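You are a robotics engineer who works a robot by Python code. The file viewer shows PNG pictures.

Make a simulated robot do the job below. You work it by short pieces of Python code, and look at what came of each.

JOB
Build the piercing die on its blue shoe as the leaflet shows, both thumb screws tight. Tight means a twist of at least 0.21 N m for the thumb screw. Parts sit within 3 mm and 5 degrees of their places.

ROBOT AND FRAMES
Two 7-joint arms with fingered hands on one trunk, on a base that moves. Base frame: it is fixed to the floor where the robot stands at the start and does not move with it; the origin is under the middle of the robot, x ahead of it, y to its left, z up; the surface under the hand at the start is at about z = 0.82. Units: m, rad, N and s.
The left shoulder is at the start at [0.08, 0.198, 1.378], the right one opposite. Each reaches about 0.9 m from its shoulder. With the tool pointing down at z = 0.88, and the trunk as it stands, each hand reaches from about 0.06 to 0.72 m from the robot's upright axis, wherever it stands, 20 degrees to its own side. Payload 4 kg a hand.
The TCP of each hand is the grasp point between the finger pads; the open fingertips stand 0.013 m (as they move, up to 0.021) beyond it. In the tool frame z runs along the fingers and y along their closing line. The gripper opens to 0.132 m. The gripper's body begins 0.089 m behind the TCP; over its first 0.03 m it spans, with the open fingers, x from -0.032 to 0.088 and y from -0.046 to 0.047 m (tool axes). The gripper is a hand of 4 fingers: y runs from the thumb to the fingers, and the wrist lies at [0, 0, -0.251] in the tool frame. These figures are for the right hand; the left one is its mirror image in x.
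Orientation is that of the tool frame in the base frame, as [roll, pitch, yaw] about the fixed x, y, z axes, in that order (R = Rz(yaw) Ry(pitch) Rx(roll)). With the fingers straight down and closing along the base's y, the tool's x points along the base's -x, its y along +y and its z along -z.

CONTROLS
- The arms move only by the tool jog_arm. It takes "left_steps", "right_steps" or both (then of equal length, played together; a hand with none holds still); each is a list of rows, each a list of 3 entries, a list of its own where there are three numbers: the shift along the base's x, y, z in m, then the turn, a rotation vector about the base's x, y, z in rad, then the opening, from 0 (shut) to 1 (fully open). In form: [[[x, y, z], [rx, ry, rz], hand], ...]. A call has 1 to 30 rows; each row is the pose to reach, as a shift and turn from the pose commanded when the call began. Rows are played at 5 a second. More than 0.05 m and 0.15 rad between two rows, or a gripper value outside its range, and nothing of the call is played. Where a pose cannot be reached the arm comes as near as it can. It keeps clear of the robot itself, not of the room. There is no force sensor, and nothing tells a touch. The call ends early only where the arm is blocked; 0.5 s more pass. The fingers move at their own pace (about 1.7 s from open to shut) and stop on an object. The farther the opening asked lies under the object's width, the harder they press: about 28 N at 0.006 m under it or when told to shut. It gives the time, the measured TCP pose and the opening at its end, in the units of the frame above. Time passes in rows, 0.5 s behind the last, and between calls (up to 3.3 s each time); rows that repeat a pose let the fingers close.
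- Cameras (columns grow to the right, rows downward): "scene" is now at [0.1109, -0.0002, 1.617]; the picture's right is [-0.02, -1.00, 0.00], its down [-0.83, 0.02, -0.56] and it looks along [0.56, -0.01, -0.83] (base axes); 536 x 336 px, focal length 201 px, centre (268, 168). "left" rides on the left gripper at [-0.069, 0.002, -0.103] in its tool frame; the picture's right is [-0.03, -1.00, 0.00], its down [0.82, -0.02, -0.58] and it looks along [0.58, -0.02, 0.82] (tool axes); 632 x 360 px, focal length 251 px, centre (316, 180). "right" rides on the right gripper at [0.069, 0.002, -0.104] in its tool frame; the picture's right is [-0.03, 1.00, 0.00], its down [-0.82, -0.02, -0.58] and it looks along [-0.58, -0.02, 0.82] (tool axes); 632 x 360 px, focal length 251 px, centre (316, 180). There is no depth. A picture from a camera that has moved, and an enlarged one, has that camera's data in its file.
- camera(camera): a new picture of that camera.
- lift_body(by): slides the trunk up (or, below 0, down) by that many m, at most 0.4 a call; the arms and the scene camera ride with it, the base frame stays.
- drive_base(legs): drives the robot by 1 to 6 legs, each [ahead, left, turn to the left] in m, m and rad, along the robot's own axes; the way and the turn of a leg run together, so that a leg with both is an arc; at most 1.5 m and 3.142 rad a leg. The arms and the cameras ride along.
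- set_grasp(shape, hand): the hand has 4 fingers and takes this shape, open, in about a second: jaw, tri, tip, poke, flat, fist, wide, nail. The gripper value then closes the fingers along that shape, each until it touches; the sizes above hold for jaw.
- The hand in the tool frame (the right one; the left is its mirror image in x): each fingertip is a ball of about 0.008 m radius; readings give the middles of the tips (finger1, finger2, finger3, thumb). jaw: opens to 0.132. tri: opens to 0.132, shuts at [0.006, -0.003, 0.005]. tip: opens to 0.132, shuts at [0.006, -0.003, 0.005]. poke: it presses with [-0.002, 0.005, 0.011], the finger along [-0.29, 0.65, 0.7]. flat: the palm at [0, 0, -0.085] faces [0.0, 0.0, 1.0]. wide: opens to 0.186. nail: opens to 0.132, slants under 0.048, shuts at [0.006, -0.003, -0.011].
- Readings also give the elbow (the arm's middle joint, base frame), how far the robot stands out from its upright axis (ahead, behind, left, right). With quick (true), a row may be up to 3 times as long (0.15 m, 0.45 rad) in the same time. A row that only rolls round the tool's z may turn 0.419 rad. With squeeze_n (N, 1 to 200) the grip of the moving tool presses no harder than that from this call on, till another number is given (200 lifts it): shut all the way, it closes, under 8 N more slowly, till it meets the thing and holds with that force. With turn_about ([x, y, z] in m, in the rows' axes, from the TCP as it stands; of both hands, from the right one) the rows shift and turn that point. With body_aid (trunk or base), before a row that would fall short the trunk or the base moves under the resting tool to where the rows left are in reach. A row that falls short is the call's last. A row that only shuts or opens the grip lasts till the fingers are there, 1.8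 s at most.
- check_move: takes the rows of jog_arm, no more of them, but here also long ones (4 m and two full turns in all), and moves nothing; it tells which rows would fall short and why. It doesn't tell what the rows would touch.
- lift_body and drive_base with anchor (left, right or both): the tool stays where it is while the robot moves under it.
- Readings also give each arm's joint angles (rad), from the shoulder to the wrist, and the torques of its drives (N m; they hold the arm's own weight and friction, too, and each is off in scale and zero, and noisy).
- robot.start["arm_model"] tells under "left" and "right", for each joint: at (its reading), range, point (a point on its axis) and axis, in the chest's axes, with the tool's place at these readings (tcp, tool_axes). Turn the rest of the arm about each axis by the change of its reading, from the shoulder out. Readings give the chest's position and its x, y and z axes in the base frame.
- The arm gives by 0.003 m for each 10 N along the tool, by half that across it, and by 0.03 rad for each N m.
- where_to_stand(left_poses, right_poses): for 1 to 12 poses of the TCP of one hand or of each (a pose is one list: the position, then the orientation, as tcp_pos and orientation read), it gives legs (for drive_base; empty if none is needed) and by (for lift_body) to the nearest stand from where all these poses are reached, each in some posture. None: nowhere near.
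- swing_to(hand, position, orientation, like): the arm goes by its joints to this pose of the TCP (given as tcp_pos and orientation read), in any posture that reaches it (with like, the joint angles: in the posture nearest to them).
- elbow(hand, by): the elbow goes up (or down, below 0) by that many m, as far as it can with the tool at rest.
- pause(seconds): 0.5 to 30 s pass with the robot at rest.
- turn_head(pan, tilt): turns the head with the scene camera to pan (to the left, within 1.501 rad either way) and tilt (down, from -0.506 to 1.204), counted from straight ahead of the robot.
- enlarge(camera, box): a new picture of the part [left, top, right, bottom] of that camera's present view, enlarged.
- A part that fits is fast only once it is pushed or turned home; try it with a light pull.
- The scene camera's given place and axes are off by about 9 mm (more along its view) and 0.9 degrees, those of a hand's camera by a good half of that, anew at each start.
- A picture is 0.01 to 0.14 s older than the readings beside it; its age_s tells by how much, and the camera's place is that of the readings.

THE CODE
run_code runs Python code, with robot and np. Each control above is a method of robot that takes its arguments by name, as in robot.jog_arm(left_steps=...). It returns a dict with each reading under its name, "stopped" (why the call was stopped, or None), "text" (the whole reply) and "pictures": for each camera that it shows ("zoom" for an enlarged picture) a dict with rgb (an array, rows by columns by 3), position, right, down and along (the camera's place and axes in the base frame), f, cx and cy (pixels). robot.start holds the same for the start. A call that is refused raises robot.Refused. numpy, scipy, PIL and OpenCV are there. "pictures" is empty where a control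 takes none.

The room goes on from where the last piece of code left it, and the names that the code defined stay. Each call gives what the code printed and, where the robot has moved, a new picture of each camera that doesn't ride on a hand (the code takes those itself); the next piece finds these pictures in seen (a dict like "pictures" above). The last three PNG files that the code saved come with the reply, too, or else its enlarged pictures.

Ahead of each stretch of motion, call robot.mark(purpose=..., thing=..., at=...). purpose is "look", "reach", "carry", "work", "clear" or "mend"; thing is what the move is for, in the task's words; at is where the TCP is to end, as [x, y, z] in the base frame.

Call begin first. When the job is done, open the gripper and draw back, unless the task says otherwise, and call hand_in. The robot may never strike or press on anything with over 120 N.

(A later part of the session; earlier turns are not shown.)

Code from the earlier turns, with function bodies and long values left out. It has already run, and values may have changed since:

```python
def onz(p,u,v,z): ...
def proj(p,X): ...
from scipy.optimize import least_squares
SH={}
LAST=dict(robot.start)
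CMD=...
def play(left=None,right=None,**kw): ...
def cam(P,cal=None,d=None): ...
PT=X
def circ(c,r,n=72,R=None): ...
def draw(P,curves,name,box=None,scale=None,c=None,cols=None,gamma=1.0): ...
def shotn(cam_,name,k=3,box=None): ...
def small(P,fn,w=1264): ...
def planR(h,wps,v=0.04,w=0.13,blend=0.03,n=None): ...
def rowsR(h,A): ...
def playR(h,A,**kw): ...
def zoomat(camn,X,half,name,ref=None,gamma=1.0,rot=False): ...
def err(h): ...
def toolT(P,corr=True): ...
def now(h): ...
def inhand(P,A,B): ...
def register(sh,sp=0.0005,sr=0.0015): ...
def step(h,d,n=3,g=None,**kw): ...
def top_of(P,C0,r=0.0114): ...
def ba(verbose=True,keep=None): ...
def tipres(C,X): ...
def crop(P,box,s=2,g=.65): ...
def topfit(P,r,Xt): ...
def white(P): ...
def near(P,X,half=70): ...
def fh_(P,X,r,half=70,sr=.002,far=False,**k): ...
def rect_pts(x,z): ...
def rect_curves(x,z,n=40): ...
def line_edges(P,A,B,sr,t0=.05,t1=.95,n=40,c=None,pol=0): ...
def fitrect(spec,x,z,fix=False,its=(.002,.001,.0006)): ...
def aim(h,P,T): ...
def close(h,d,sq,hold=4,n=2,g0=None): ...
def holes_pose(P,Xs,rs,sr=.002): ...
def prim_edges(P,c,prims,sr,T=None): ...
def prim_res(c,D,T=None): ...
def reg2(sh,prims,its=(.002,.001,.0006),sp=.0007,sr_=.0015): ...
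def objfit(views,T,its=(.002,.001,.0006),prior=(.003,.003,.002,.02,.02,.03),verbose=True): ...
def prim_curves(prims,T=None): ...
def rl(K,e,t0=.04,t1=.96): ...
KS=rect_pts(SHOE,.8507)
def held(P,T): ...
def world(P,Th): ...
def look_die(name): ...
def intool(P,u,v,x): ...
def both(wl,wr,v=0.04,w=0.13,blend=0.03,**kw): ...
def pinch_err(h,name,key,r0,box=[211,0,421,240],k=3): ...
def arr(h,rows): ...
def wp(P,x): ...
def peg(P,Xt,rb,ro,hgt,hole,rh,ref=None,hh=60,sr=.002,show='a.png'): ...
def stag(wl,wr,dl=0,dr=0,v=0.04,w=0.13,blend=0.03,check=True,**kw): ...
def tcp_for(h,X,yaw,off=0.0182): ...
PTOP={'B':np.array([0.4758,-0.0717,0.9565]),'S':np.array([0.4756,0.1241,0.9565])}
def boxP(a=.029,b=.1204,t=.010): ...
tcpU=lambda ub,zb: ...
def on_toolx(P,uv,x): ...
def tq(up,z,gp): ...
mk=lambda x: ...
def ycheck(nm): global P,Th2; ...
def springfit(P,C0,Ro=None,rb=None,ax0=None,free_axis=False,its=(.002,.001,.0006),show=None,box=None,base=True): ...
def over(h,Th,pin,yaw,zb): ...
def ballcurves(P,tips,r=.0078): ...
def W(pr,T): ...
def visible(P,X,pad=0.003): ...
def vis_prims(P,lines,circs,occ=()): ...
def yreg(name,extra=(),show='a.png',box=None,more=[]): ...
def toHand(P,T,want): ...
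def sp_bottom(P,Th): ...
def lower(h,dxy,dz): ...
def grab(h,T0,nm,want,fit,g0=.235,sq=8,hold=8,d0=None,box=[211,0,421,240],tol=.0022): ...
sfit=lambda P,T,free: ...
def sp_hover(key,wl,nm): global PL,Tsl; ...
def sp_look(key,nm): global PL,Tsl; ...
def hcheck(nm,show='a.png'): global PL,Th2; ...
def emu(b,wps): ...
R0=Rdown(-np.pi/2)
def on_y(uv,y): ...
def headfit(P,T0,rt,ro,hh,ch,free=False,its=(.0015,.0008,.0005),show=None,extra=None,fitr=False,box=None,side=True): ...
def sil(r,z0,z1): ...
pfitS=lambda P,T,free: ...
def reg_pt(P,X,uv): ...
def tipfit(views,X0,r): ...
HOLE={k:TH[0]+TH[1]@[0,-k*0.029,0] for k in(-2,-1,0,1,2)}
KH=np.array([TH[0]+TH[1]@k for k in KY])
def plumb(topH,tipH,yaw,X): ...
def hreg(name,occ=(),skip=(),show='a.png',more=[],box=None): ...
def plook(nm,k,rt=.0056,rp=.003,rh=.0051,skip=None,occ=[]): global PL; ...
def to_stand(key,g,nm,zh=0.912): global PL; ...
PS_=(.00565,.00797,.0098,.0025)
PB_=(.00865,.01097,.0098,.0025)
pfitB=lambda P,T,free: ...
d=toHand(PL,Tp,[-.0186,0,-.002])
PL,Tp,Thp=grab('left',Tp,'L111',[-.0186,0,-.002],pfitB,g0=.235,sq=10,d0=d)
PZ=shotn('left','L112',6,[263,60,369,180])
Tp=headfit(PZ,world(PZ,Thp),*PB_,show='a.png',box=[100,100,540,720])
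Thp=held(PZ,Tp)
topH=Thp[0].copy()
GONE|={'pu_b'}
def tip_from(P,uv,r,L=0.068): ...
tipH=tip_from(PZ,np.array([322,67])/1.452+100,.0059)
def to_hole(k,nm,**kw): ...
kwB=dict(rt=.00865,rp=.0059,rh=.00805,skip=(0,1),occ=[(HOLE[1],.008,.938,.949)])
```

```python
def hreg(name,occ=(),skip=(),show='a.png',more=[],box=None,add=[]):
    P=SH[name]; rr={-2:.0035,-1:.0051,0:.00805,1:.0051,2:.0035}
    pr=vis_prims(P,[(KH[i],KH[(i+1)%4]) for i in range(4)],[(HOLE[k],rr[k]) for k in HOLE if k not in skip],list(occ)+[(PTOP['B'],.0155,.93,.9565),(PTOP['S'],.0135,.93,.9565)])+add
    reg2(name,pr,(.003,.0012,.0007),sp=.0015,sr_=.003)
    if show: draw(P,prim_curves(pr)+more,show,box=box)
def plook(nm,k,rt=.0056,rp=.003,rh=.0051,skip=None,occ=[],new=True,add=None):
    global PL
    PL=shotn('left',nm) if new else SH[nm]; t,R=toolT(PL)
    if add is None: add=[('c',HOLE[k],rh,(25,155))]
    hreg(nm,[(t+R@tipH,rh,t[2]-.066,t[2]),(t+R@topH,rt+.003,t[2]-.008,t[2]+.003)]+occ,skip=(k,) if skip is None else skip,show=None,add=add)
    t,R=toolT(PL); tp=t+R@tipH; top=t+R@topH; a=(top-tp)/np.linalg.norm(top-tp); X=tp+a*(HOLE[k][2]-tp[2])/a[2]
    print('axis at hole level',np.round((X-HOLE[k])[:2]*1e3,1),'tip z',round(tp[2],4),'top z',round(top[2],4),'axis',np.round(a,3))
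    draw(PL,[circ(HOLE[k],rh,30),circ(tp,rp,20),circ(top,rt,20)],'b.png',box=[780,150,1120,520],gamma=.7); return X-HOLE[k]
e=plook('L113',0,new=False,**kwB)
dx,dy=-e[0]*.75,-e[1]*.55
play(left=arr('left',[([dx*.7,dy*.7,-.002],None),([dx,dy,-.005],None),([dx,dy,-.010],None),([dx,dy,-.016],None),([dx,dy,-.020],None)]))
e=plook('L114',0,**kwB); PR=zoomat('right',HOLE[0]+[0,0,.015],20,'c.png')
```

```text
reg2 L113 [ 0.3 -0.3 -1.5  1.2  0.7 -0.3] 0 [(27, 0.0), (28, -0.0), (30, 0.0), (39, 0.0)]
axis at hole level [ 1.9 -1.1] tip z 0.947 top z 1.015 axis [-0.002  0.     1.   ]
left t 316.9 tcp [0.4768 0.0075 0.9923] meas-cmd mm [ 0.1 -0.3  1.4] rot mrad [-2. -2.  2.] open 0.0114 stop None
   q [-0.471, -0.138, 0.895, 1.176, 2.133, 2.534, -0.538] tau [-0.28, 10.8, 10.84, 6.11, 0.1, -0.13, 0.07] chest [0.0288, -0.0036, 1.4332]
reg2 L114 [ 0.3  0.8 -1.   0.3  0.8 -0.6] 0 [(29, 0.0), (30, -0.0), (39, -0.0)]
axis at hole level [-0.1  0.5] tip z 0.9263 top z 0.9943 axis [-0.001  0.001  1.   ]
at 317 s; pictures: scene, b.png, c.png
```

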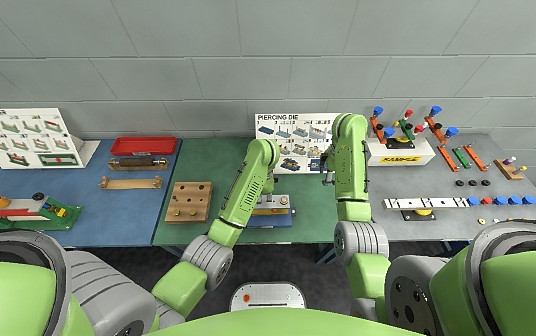

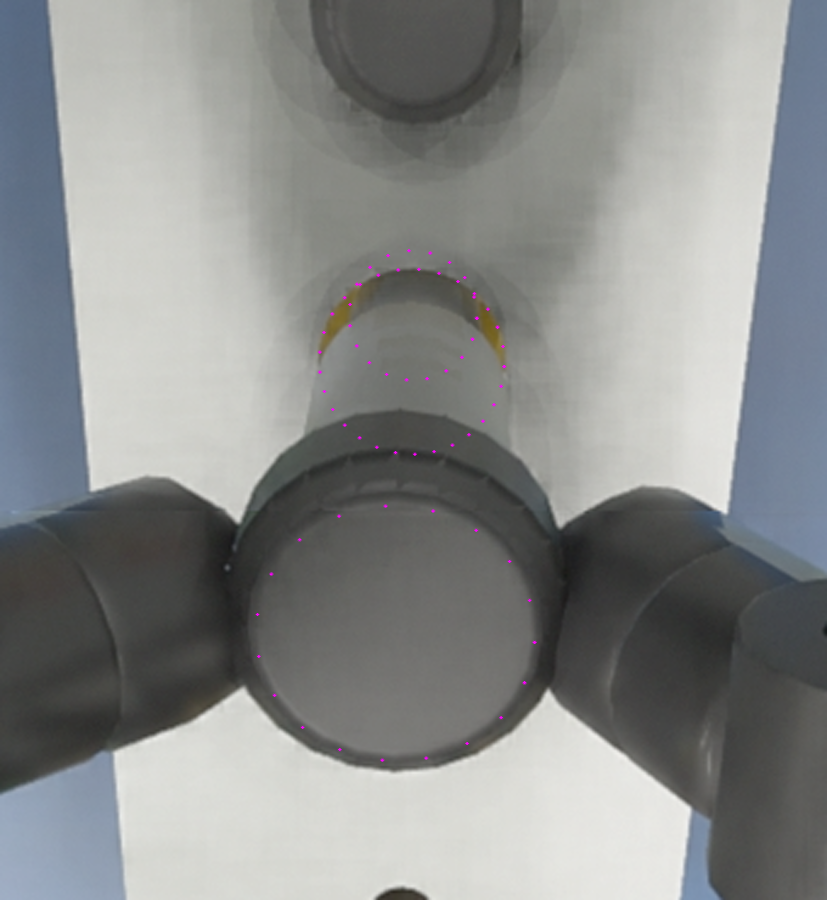

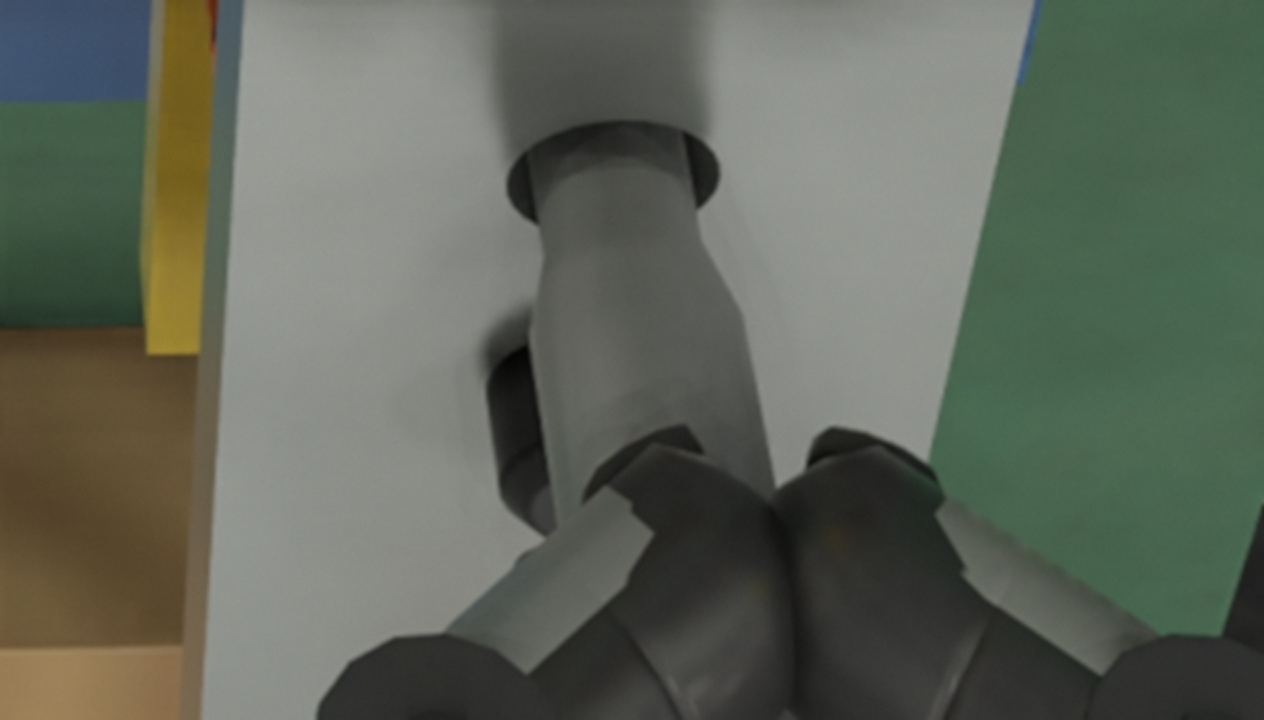

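```python
def feed(e,dz,g,k,nm,sizes,occ,skip):
    global PL
    play(left=arr('left',[([-e[0]*.5,-e[1]*.5,-z*dz/.038],None) for z in(.003,.008,.013,.019,.025,.031,.0355,.038)]))
    PL=shotn('left',nm+'a',3,[211,0,421,240]); T=headfit(PL,world(PL,Thp),*sizes); dzh=held(PL,T)[0]-Thp[0]; print('shift in hand',np.round(dzh*1e3,1))
    if abs(dzh[2])>.0025: small(PL,'b.png',700); return False
    robot.mark(purpose='clear',thing='punch',at=[float(x) for x in CMD['left']['p']+[0,0,.034]])
    play(left=arr('left',[([0,0,0.0005],g),([0,0,0.001],g)]))
    PL=shotn('left',nm+'b'); hreg(nm+'b',[(HOLE[k],sizes[1]+.001,.938,.958)]+occ,skip=skip,show=None)
    headfit(PL,(HOLE[k]+[0,0,.0098],np.eye(3)),*sizes,show='b.png',box=[740,50,1160,560],its=(.002,.001,.0006)); return True
feed(e,.0378,.245,0,'L115',PB_,[(HOLE[1],.008,.938,.949)],(0,1))
```

```text
left t 319.3 tcp [0.4763 0.0072 0.9551] meas-cmd mm [-0.5 -0.4  2. ] rot mrad [-2. -2.  2.] open 0.0117 stop None
   q [-0.471, -0.099, 0.754, 1.204, 2.246, 2.384, -0.424] tau [0.3, 10.28, 10.92, 6.18, -0.05, -0.06, 0.02] chest [0.0288, -0.0037, 1.4332]
L115a top [0.4746 0.0256 0.9579] rt 8.65 ro 10.97 axis [ 0.014 -0.005  1.   ] in hand [-20.3   1.1  -3.4] [(28, 0.3, 1.0), (40, -0.3, 0.4), (36, -0.3, 0.3), (31, 1.9, 1.1)]
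shift in hand [-0.5 -0.2 -0.6]
left t 320.9 tcp [0.4764 0.0074 0.9548] meas-cmd mm [-0.4 -0.2  0.7] rot mrad [-2. -2.  2.] open 0.0342 stop None
   q [-0.471, -0.099, 0.752, 1.204, 2.246, 2.384, -0.424] tau [0.06, 10.44, 10.62, 5.52, -0.05, 0.04, 0.04] chest [0.0286, -0.0036, 1.4332]
reg2 L115b [ 1.3 -0.6 -0.4  0.9  1.  -1. ] 0 [(29, 0.0), (30, -0.0), (30, -0.1), (30, -0.1), (40, 0.3)]
L115b top [0.476  0.026  0.9489] rt 8.65 ro 10.97 axis [0. 0. 1.] in hand [-19.6   1.1   5.3] [(28, -0.2, 0.5), (39, -0.1, 0.2), (40, -0.1, 0.2), (36, 0.5, 1.0)]
at 321 s; pictures: scene, b.png
```

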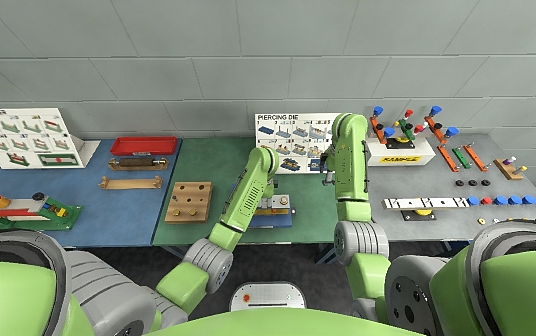

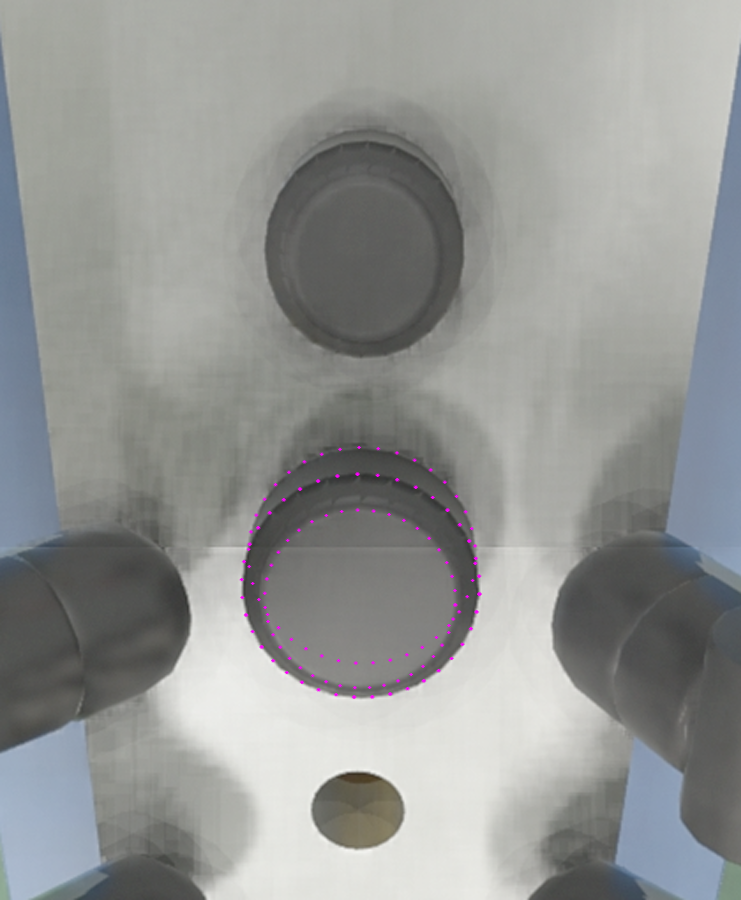

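```python
if to_stand('pu_l',.235,'small punch'):
    PL=shotn('left','L116',6,[263,60,369,180]); 
    Tp=headfit(PL,(PT['pu_l'],np.eye(3)),*PS_,its=(.003,.0015,.0008,.0005),show='a.png',box=[100,100,540,720]); d=toHand(PL,Tp,[-.0181,0.0005,-.0022]); print(d)
    if np.linalg.norm(d[:2])<.004 and -.026<d[2]<-.015:
        PL,Tp,Thp=grab('left',Tp,'L117',[-.0181,0.0005,-.0022],pfitS,g0=.2,sq=8,d0=d,hold=9)
```

```text
13 every row is in reach
left t 324.7 tcp [0.5241 0.3794 0.9135] meas-cmd mm [-0.8 -2.1  1.5] rot mrad [1. 0. 2.] open 0.0305 stop None
   q [0.414, 0.049, 0.679, 0.967, 2.431, 2.089, -1.124] tau [-0.13, 11.48, 11.19, 5.9, -0.09, 0.04, 0.06] chest [0.0294, -0.0016, 1.4327]
L116 top [0.5247 0.4003 0.8949] rt 5.65 ro 7.97 axis [-0.  0.  1.] in hand [-22.4  -1.   18.5] [(36, 0.2, 0.4), (35, -0.7, 0.3), (40, -0.1, 0.3), (38, 0.7, 0.5)]
[ 0.0015  0.0043 -0.0207]
at 325 s; pictures: scene, a.png
```

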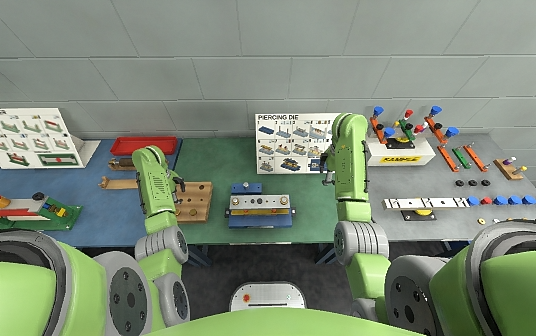

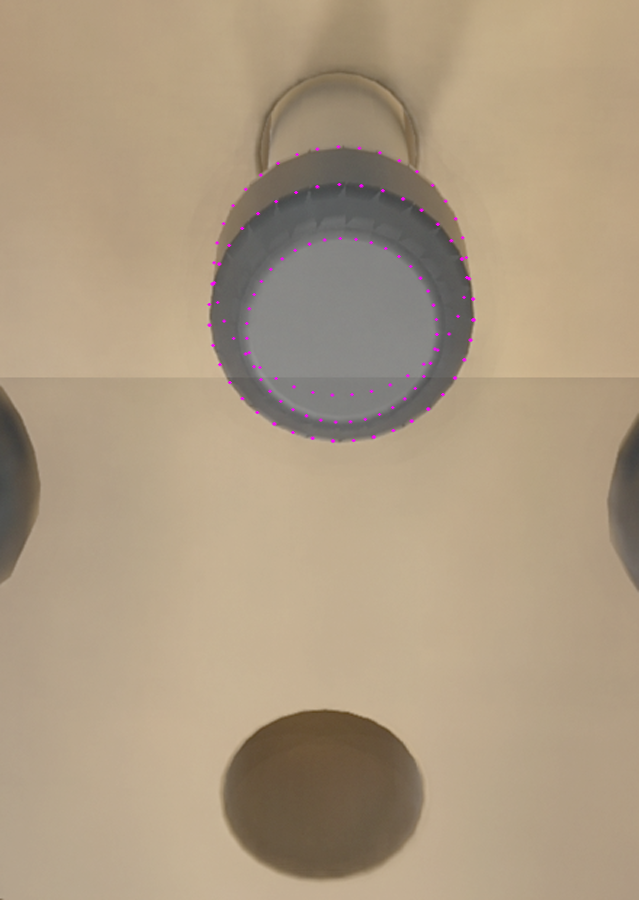

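```python
PL,Tp,Thp=grab('left',Tp,'L117',[-.0181,0.0005,-.0022],pfitS,g0=.2,sq=8,d0=d,hold=9)
```

```text
left t 325.9 tcp [0.5253 0.3843 0.8931] meas-cmd mm [-0.8 -0.9  1.8] rot mrad [1. 0. 2.] open 0.0305 stop None
   q [0.422, 0.087, 0.616, 0.937, 2.477, 2.007, -1.087] tau [0.59, 12.42, 10.61, 5.85, 0.09, -0.13, 0.05] chest [0.0295, -0.0015, 1.4327]
L117a top [0.525  0.4012 0.8953] rt 5.65 ro 7.97 axis [-0.  0.  1.] in hand [-17.7   0.5  -1.6] [(36, -0.2, 0.6), (29, -0.3, 0.1), (39, -0.1, 0.2), (38, 0.4, 0.2)]
rest [ 0.  -0.4 -0.6]
left t 329.3 tcp [0.5261 0.3838 0.8927] meas-cmd mm [-0.  -1.1  2. ] rot mrad [1. 0. 2.] open 0.0062 stop None
   q [0.422, 0.089, 0.613, 0.937, 2.48, 2.004, -1.086] tau [0.28, 12.24, 10.84, 5.86, 0.01, -0.02, 0.02] chest [0.0296, -0.0015, 1.4327]
   tips [[-0.0176, 0.0134, 0.0064], [0.0175, 0.0058, 0.0053], [0.0181, -0.0063, 0.0052], [-0.0183, -0.0141, 0.0047]]
L117b top [0.5255 0.4003 0.8943] rt 5.65 ro 7.97 axis [-0.  0.  1.] in hand [-16.5   0.1  -2.3] [(38, -0.3, 0.5), (23, -0.4, 1.2), (40, -0.1, 0.2), (38, 0.2, 0.3)]
at 329 s; pictures: scene, b.png
```

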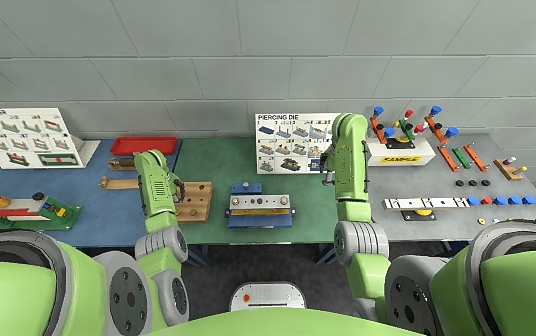

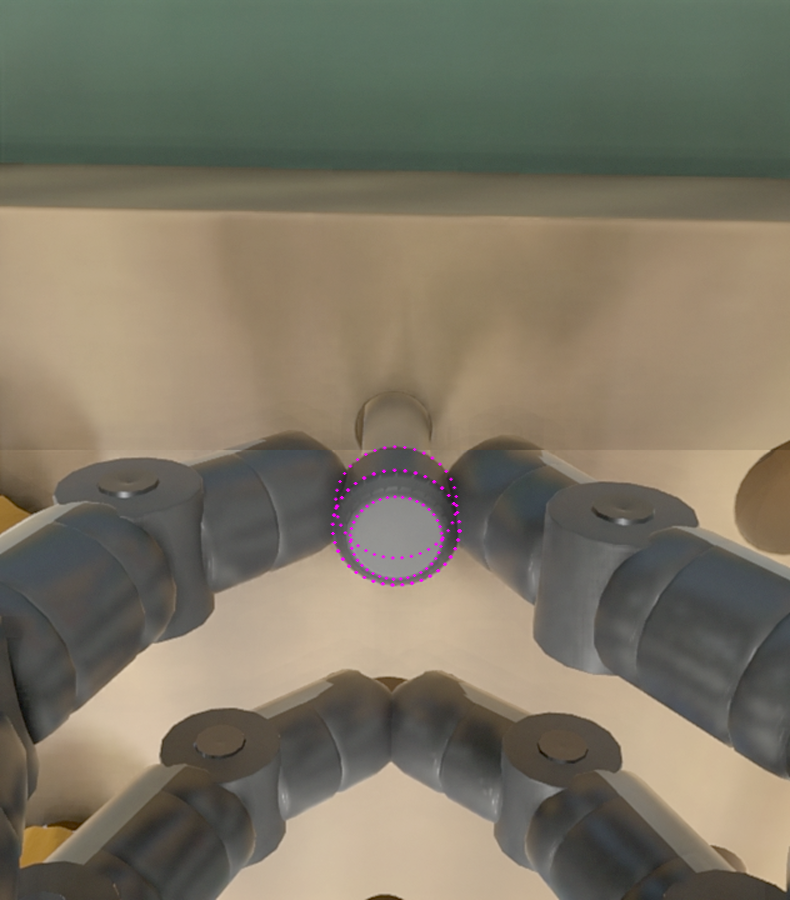

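```python
robot.mark(purpose='carry',thing='small punch',at=[0.476,-0.021,0.96])
play(left=arr('left',[([0,.0003,.003],None),([-.0003,.0005,.010],None),([-.0003,.0005,.019],None),([-.0003,.0005,.026],None),([-.0003,.0005,.029],None)]))
PZ=shotn('left','L118',6,[263,60,369,180]); Tp=headfit(PZ,world(PZ,Thp),*PS_,show='a.png',box=[100,100,540,720]); print(LAST['left_fingertips'])
```

```text
left t 330.8 tcp [0.5243 0.3851 0.9185] meas-cmd mm [-1.5 -0.3 -1.2] rot mrad [ 1. -2.  2.] open 0.0068 stop None
   q [0.426, 0.058, 0.688, 0.96, 2.424, 2.103, -1.143] tau [0.8, 12.84, 11.09, 5.88, -0.05, 0.01, -0.01] chest [0.0295, -0.0015, 1.4327]
L118 top [0.5251 0.4012 0.9224] rt 5.65 ro 7.97 axis [ 0.    -0.003  1.   ] in hand [-16.7   0.2  -3.2] [(32, 0.0, 1.0), (33, -0.6, 1.4), (39, -0.1, 0.3), (40, 0.4, 0.7)]
[[-0.0181, 0.0134, 0.0045], [0.0175, 0.0058, 0.0042], [0.0172, -0.0059, 0.0047], [-0.0186, -0.0131, 0.0047]]
at 331 s; pictures: scene, a.png
```

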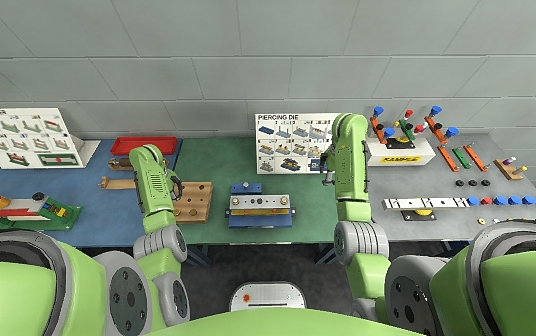

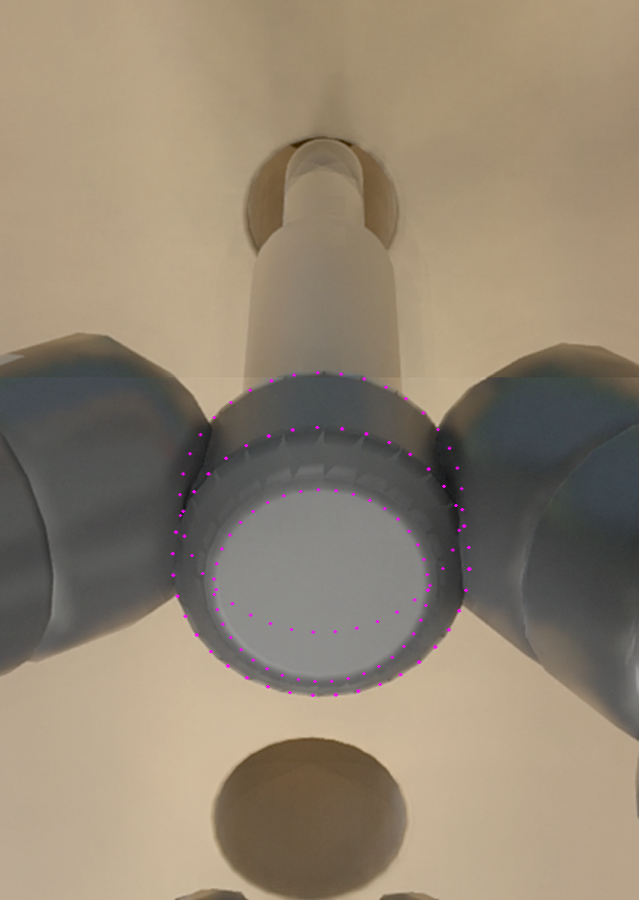

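```python
Thp=held(PZ,Tp); topH=Thp[0].copy(); GONE|={'pu_l'}
tipH=tip_from(PZ,np.array([325,139])/1.452+100,.003); print(tipH,topH)
kwS=dict(rt=.00565,rp=.003,rh=.0051,skip=(-1,0,1),occ=[(HOLE[1],.008,.938,.949),(HOLE[0],.011,.938,.949)])
e=to_hole(-1,'L119',**kwS); PR=zoomat('right',HOLE[-1]+[0,0,.015],20,'c.png')
```

```text
[-0.0171 -0.0001  0.0648] [-0.0167  0.0002 -0.0032]
[ 0.4762 -0.0197  1.0107]
18 every row is in reach
left t 335.6 tcp [ 0.4749 -0.0205  1.0103] meas-cmd mm [-2.3 -1.8 -0.4] rot mrad [0. 5. 4.] open 0.0068 stop None
   q [-0.527, -0.106, 0.937, 1.131, 2.108, 2.574, -0.511] tau [0.12, 10.91, 10.94, 5.59, 0.08, -0.12, 0.07] chest [0.0287, -0.0015, 1.4333]
reg2 L119 [ 0.2 -0.  -1.3  0.1  0.4 -0.5] 0 [(29, 0.0), (28, 0.0), (40, 0.0)]
axis at hole level [-0.8 -1.3] tip z 0.9449 top z 1.0129 axis [ 0.005 -0.002  1.   ]
at 336 s; pictures: scene, b.png, c.png
```

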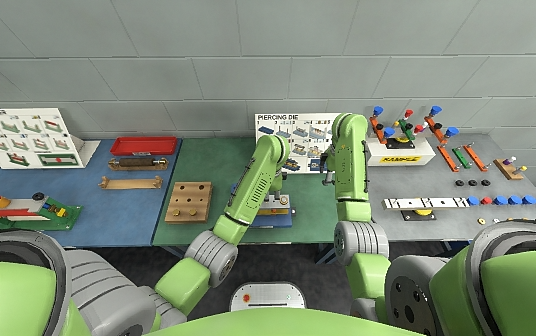

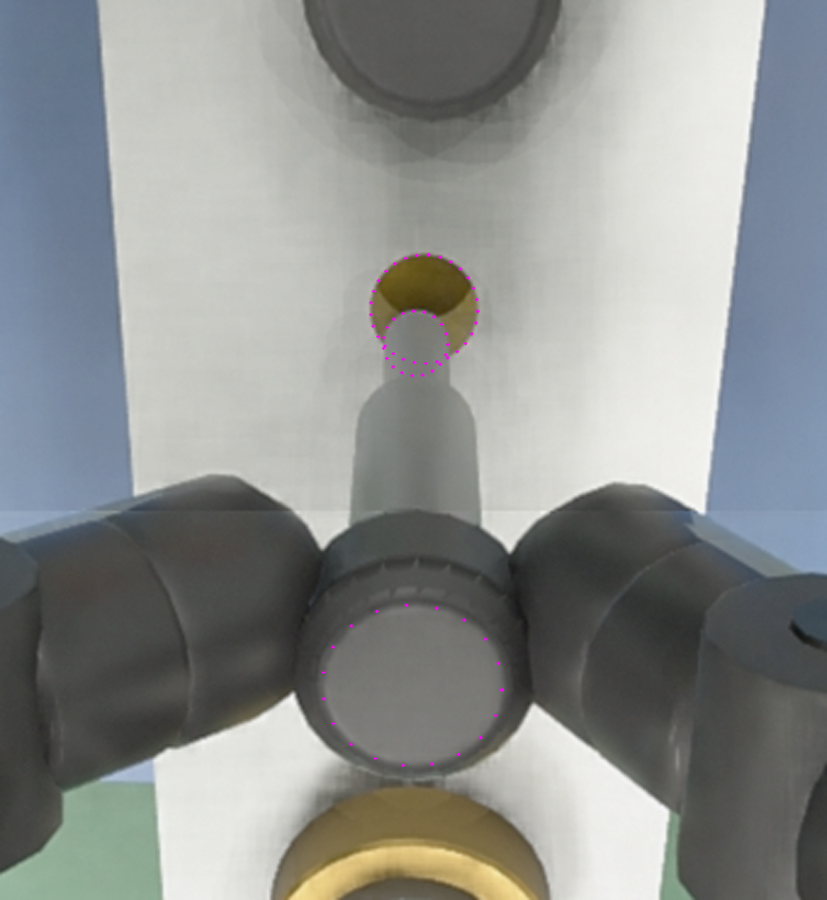

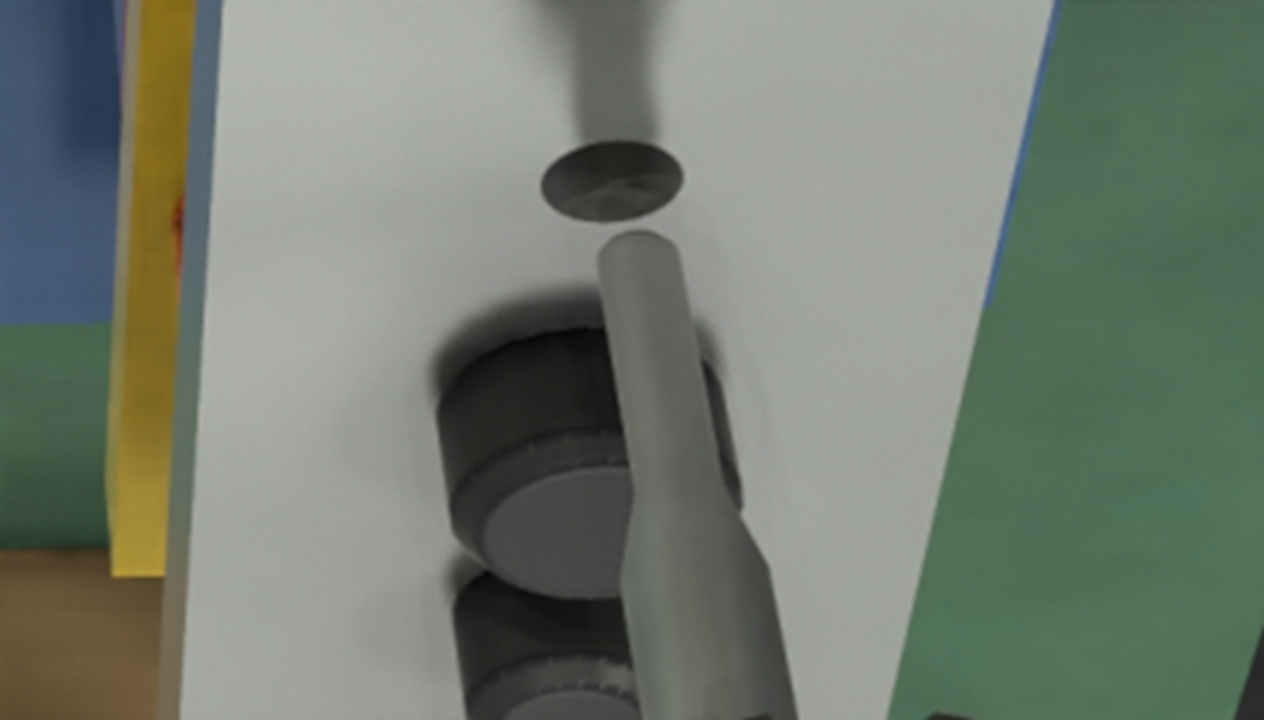

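```python
dx,dy=-e[0]*.6,-e[1]*.45
play(left=arr('left',[([dx*.7,dy*.7,-.002],None),([dx,dy,-.005],None),([dx,dy,-.010],None),([dx,dy,-.015],None),([dx,dy,-.0185],None)]))
e=plook('L120',-1,**kwS); t,R=toolT(PL); topz=(t+R@topH)[2]
if np.linalg.norm(e[:2])<.0016 and topz<0.997:
    print(feed(e,topz-0.9572,.2,-1,'L121',PS_,kwS['occ'],(-1,0,1)))
```

```text
left t 337.1 tcp [ 0.4755 -0.0185  0.9925] meas-cmd mm [-2.1 -0.4  0.3] rot mrad [0. 5. 4.] open 0.0068 stop None
   q [-0.52, -0.089, 0.867, 1.154, 2.161, 2.508, -0.466] tau [0.23, 10.33, 11.27, 5.95, -0.02, -0.04, 0.03] chest [0.0288, -0.0016, 1.4333]
reg2 L120 [ 0.5  0.1 -1.5  0.8  0.3  0.7] 0 [(29, -0.0), (28, -0.0), (38, 0.0)]
axis at hole level [1.2 0.8] tip z 0.928 top z 0.996 axis [ 0.004 -0.     1.   ]
left t 339.2 tcp [ 0.4767 -0.0179  0.953 ] meas-cmd mm [-0.3  0.6 -0.3] rot mrad [ 2. -1.  3.] open 0.0066 stop None
   q [-0.524, -0.058, 0.726, 1.185, 2.274, 2.349, -0.347] tau [0.54, 10.78, 10.89, 6.26, -0.14, -0.36, 0.02] chest [0.0284, -0.0017, 1.4333]
L121a top [ 0.4751 -0.0032  0.955 ] rt 5.65 ro 7.97 axis [0.005 0.003 1.   ] in hand [-15.7   0.1  -2. ] [(21, -0.2, 1.0), (23, -1.5, 1.5), (39, -0.1, 0.2), (36, 0.3, 0.7)]
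shift in hand [ 0.9 -0.   1.1]
left t 340.9 tcp [ 0.4773 -0.0184  0.9542] meas-cmd mm [ 0.3  0.1 -0.1] rot mrad [ 1. -2.  2.] open 0.0264 stop None
   q [-0.522, -0.058, 0.728, 1.185, 2.271, 2.351, -0.351] tau [0.26, 10.45, 10.63, 5.85, 0.02, -0.03, 0.04] chest [0.0288, -0.0017, 1.4333]
reg2 L121b [ 0.2 -0.4 -0.5 -2.2  0.2  0.5] 0 [(30, -0.0), (29, -0.0), (38, 0.1)]
L121b top [ 0.4762 -0.0029  0.9494] rt 5.65 ro 7.97 axis [-0.  0.  1.] in hand [-15.5   1.3   5.3] [(32, -0.5, 0.5), (39, -0.2, 0.2), (40, -0.1, 0.1), (33, 0.7, 0.3)]
True
at 341 s; pictures: scene, b.png
```

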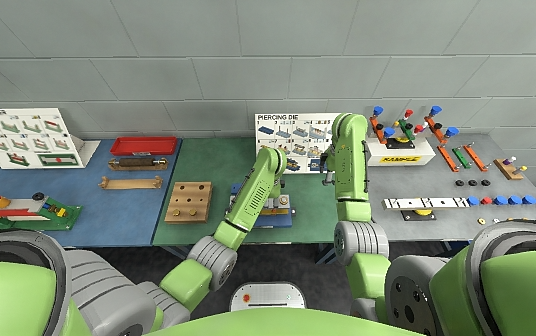

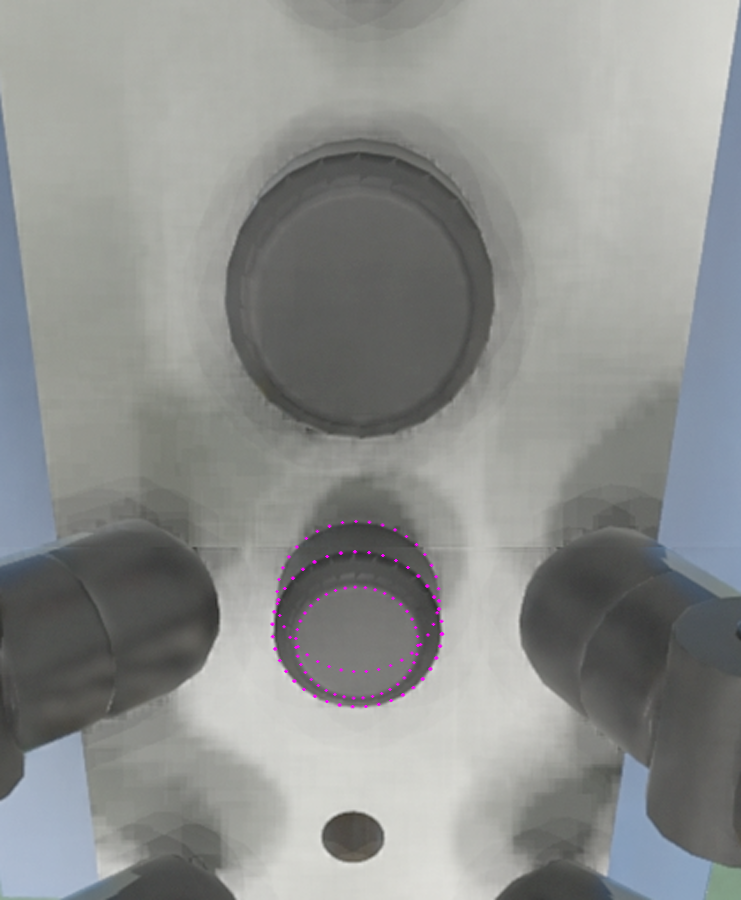

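```python
P=SH['L94']
for uv in[(363,263),(872,279),(237,356)]: print(on_toolx(P,np.array(uv)*1.5,-0.018-0.0105))
for uv in[(322,272),(405,262),(915,283),(830,275),(165,380),(310,345)]: print('rim',on_toolx(P,np.array(uv)*1.5,-0.018-0.0095))
S=zoomat('scene',np.array([0.765,-0.235,0.945]),22,'a.png'); S=zoomat('scene',np.array([0.73,-0.06,0.885]),20,'b.png')
P=SH['L110'] if False else SH['L101']; c=cam(P)
print(onz(c,824*1.5,184*1.5,.8386),onz(c,924*1.5,185*1.5,.8386),PT['tr'],PT['tl'],PT['shank'])
draw(SH['L89'],[],'c.png',box=[1300,0,1896,650]);
```

```text
[-0.0285  0.0523 -0.0173]
[-0.0285 -0.0447 -0.0207]
[-0.0285  0.0564 -0.0486]
rim [-0.0275  0.0594 -0.0194]
rim [-0.0275  0.0456 -0.0144]
rim [-0.0275 -0.0535 -0.0201]
rim [-0.0275 -0.0381 -0.0172]
rim [-0.0275  0.0637 -0.053 ]
rim [-0.0275  0.0488 -0.0441]
[0.5722 0.0219 0.8386] [0.6217 0.0222 0.8386] [0.5967 0.0356 0.8387] [0.5965 0.1514 0.8387] [0.5967 0.0933 0.8716]
at 341 s; pictures: a.png, b.png, c.png
```

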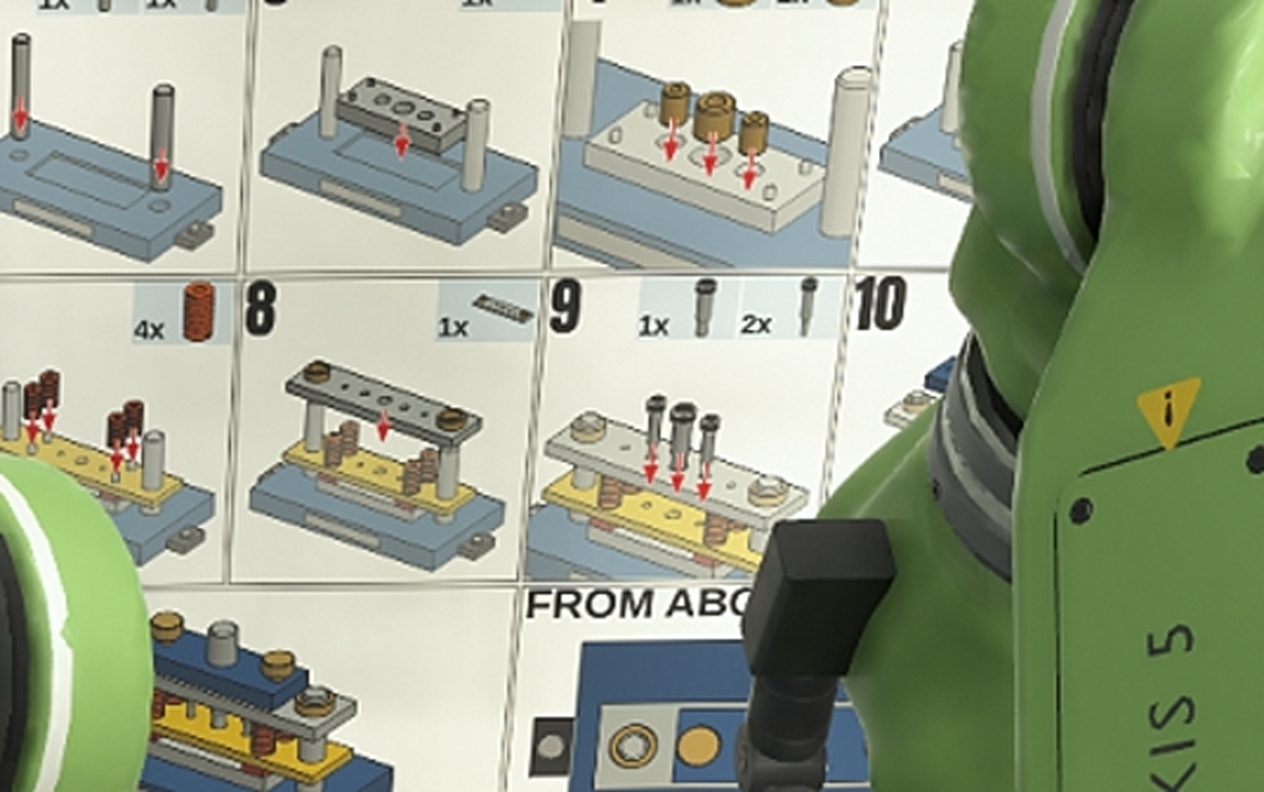

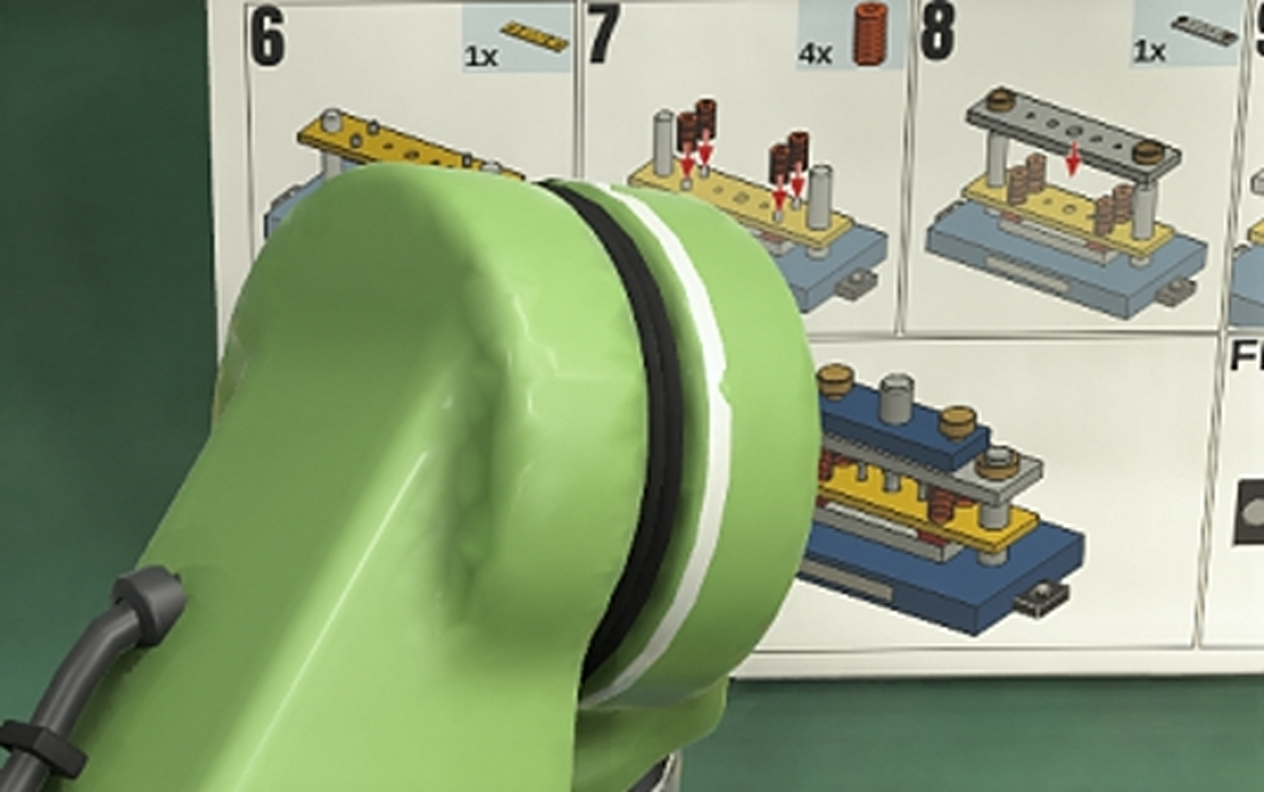

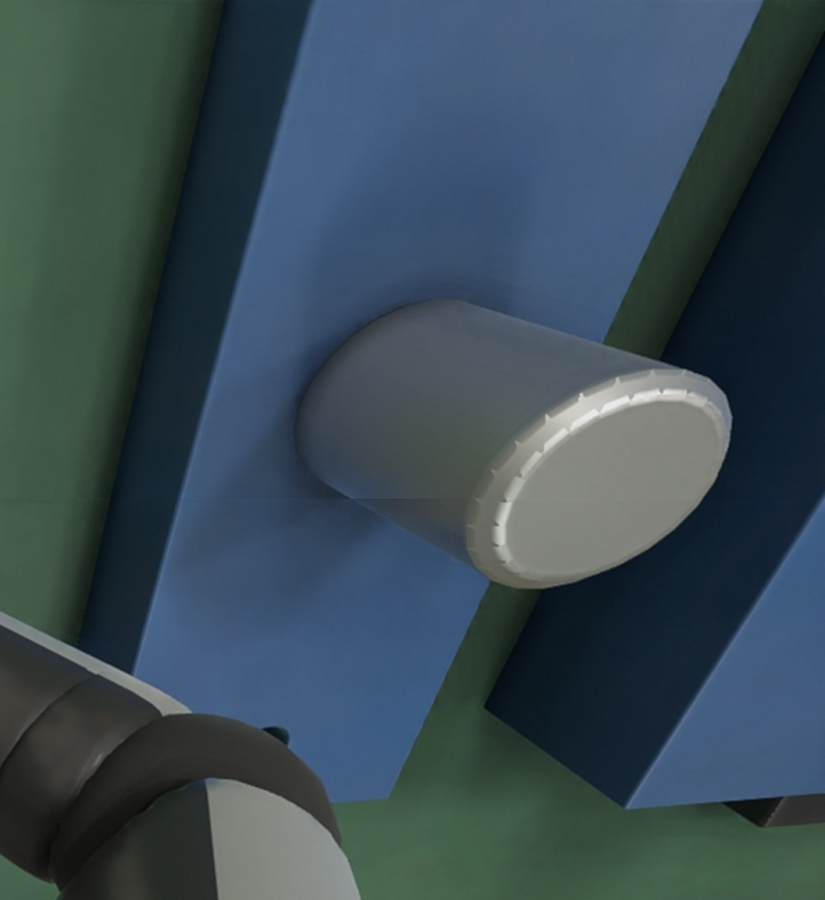

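```python
c=CMD['left']; hp=np.array([0.5985,0.0934,0.858])
robot.mark(purpose='reach',thing='top plate',at=[0.598,0.0934,0.836])
wps=[(c['p']+[0,0,.034],None,None),([0.56,0.04,0.985],R0,.425),([hp[0]+.002,hp[1],0.93],None,None),(hp,None,None)]
A=planR('left',wps,v=0.035,blend=0.02); t_=robot.check_move(left_steps=rowsR('left',A))['text'].split('\n')[0]; print(len(A),t_)
if 'short' not in t_:
    playR('left',A); PL=shotn('left','L122')
    a_,b_=0.0248,0.0712; KT=np.array([[a_,-b_,0],[a_,b_,0],[-a_,b_,0],[-a_,-b_,0]])
    TPR=[('l',KT[0],KT[1],.03,.95),('l',KT[2],KT[3],.05,.97),('l',KT[3],KT[0],.02,.2),('l',KT[3],KT[0],.8,.98),('c',[0,.058,0],.0036)]
    TT=objfit([(PL,TPR)],(np.array([.5967,.0934,.8386]),np.eye(3)),its=(.003,.0015,.0007),prior=(.003,.003,.002,.003,.003,.02)); print(held(PL,TT)[0])
    draw(PL,prim_curves(TPR+[('c',[0,0,.033],.010),('c',[0,0,0],.012)],TT)+prim_curves([rl(KS,0)]),'a.png')
    S=zoomat('scene',np.array([0.4756,0.0262,0.93]),28,'b.png')
```

```text
10 every row is in reach
left t 343.4 tcp [0.5975 0.0911 0.858 ] meas-cmd mm [-1.  -2.3  0. ] rot mrad [3. 2. 2.] open 0.0554 stop None
   q [-0.211, 0.386, 0.304, 0.801, 2.576, 1.799, -0.349] tau [-0.22, 14.88, 10.91, 5.98, 0.02, -0.15, 0.07] chest [0.0292, -0.0024, 1.4327]
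obj [0.5972 0.0921 0.8392] rot mrad [-0.7  0.2  0.3] [(29, 0.1), (28, 0.0), (30, -0.0), (30, -0.1), (30, -0.8)]
[-0.0018  0.0001  0.0185]
at 343 s; pictures: scene, a.png, b.png
```

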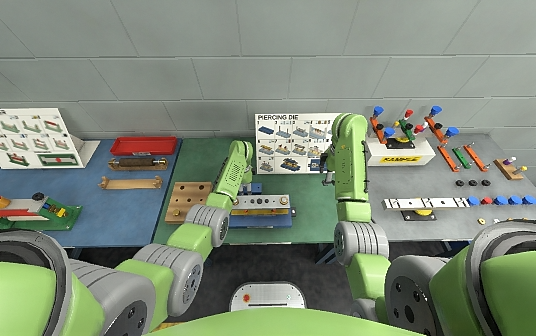

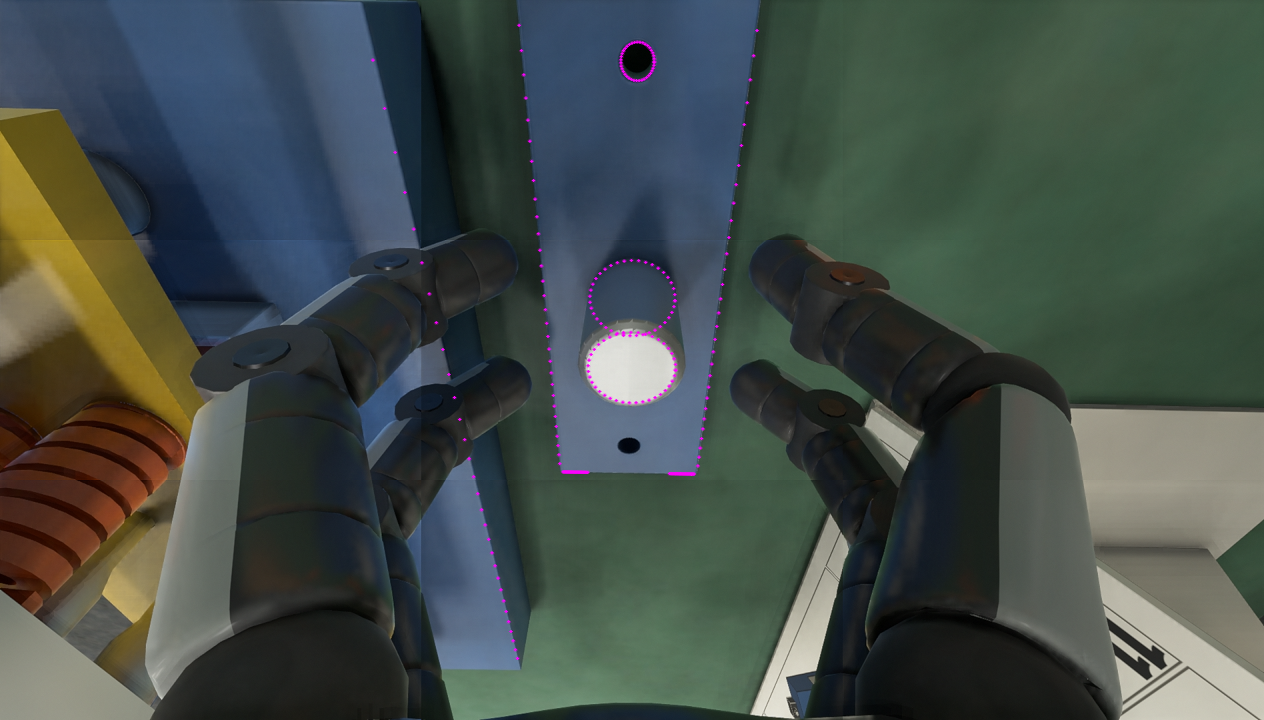

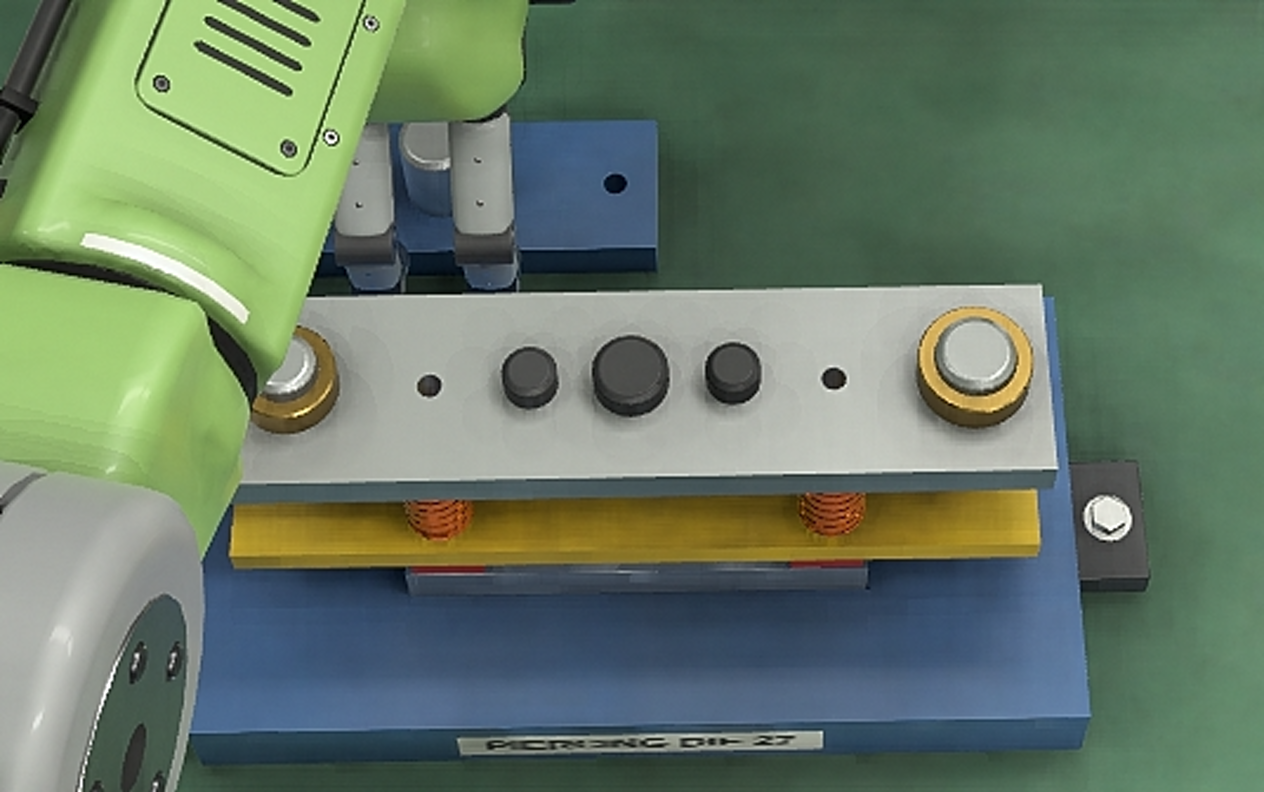

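```python
TPR=[('l',KT[0],KT[1],.03,.95),('l',KT[2],KT[3],.05,.97),('l',KT[3],KT[0],.05,.95),('c',[0,.058,0],.0038),('c',[0,-.058,0],.0038)]
step('left',[0.001,0.0014,-0.0208],5)
PL=shotn('left','L123'); TT=objfit([(PL,TPR)],TT,its=(.003,.0015,.0007),prior=(.003,.003,.003,.005,.005,.02)); print(held(PL,TT)[0],LAST['left_fingertips'])
draw(PL,prim_curves(TPR,TT),'a.png');
```

```text
left t 344.6 tcp [0.6024 0.093  0.8425] meas-cmd mm [ 2.9 -1.8  5.3] rot mrad [-0.  5.  2.] open 0.0559 stop None
   q [-0.206, 0.457, 0.234, 0.731, 2.618, 1.714, -0.318] tau [0.38, 9.44, 6.21, 2.84, 0.1, -0.15, 0.01] chest [0.0289, -0.0033, 1.4332]
obj [0.5963 0.094  0.8385] rot mrad [-15.4   1.5   1.7] [(26, 0.3), (21, 0.7), (27, -0.2), (15, 0.2), (40, 0.2)]
[-0.003   0.0046  0.0035] [[-0.0182, 0.0362, 0.0049], [0.0174, 0.0356, 0.0052], [0.0181, -0.0358, 0.0053], [-0.0185, -0.0362, 0.0049]]
at 345 s; pictures: scene, a.png
```

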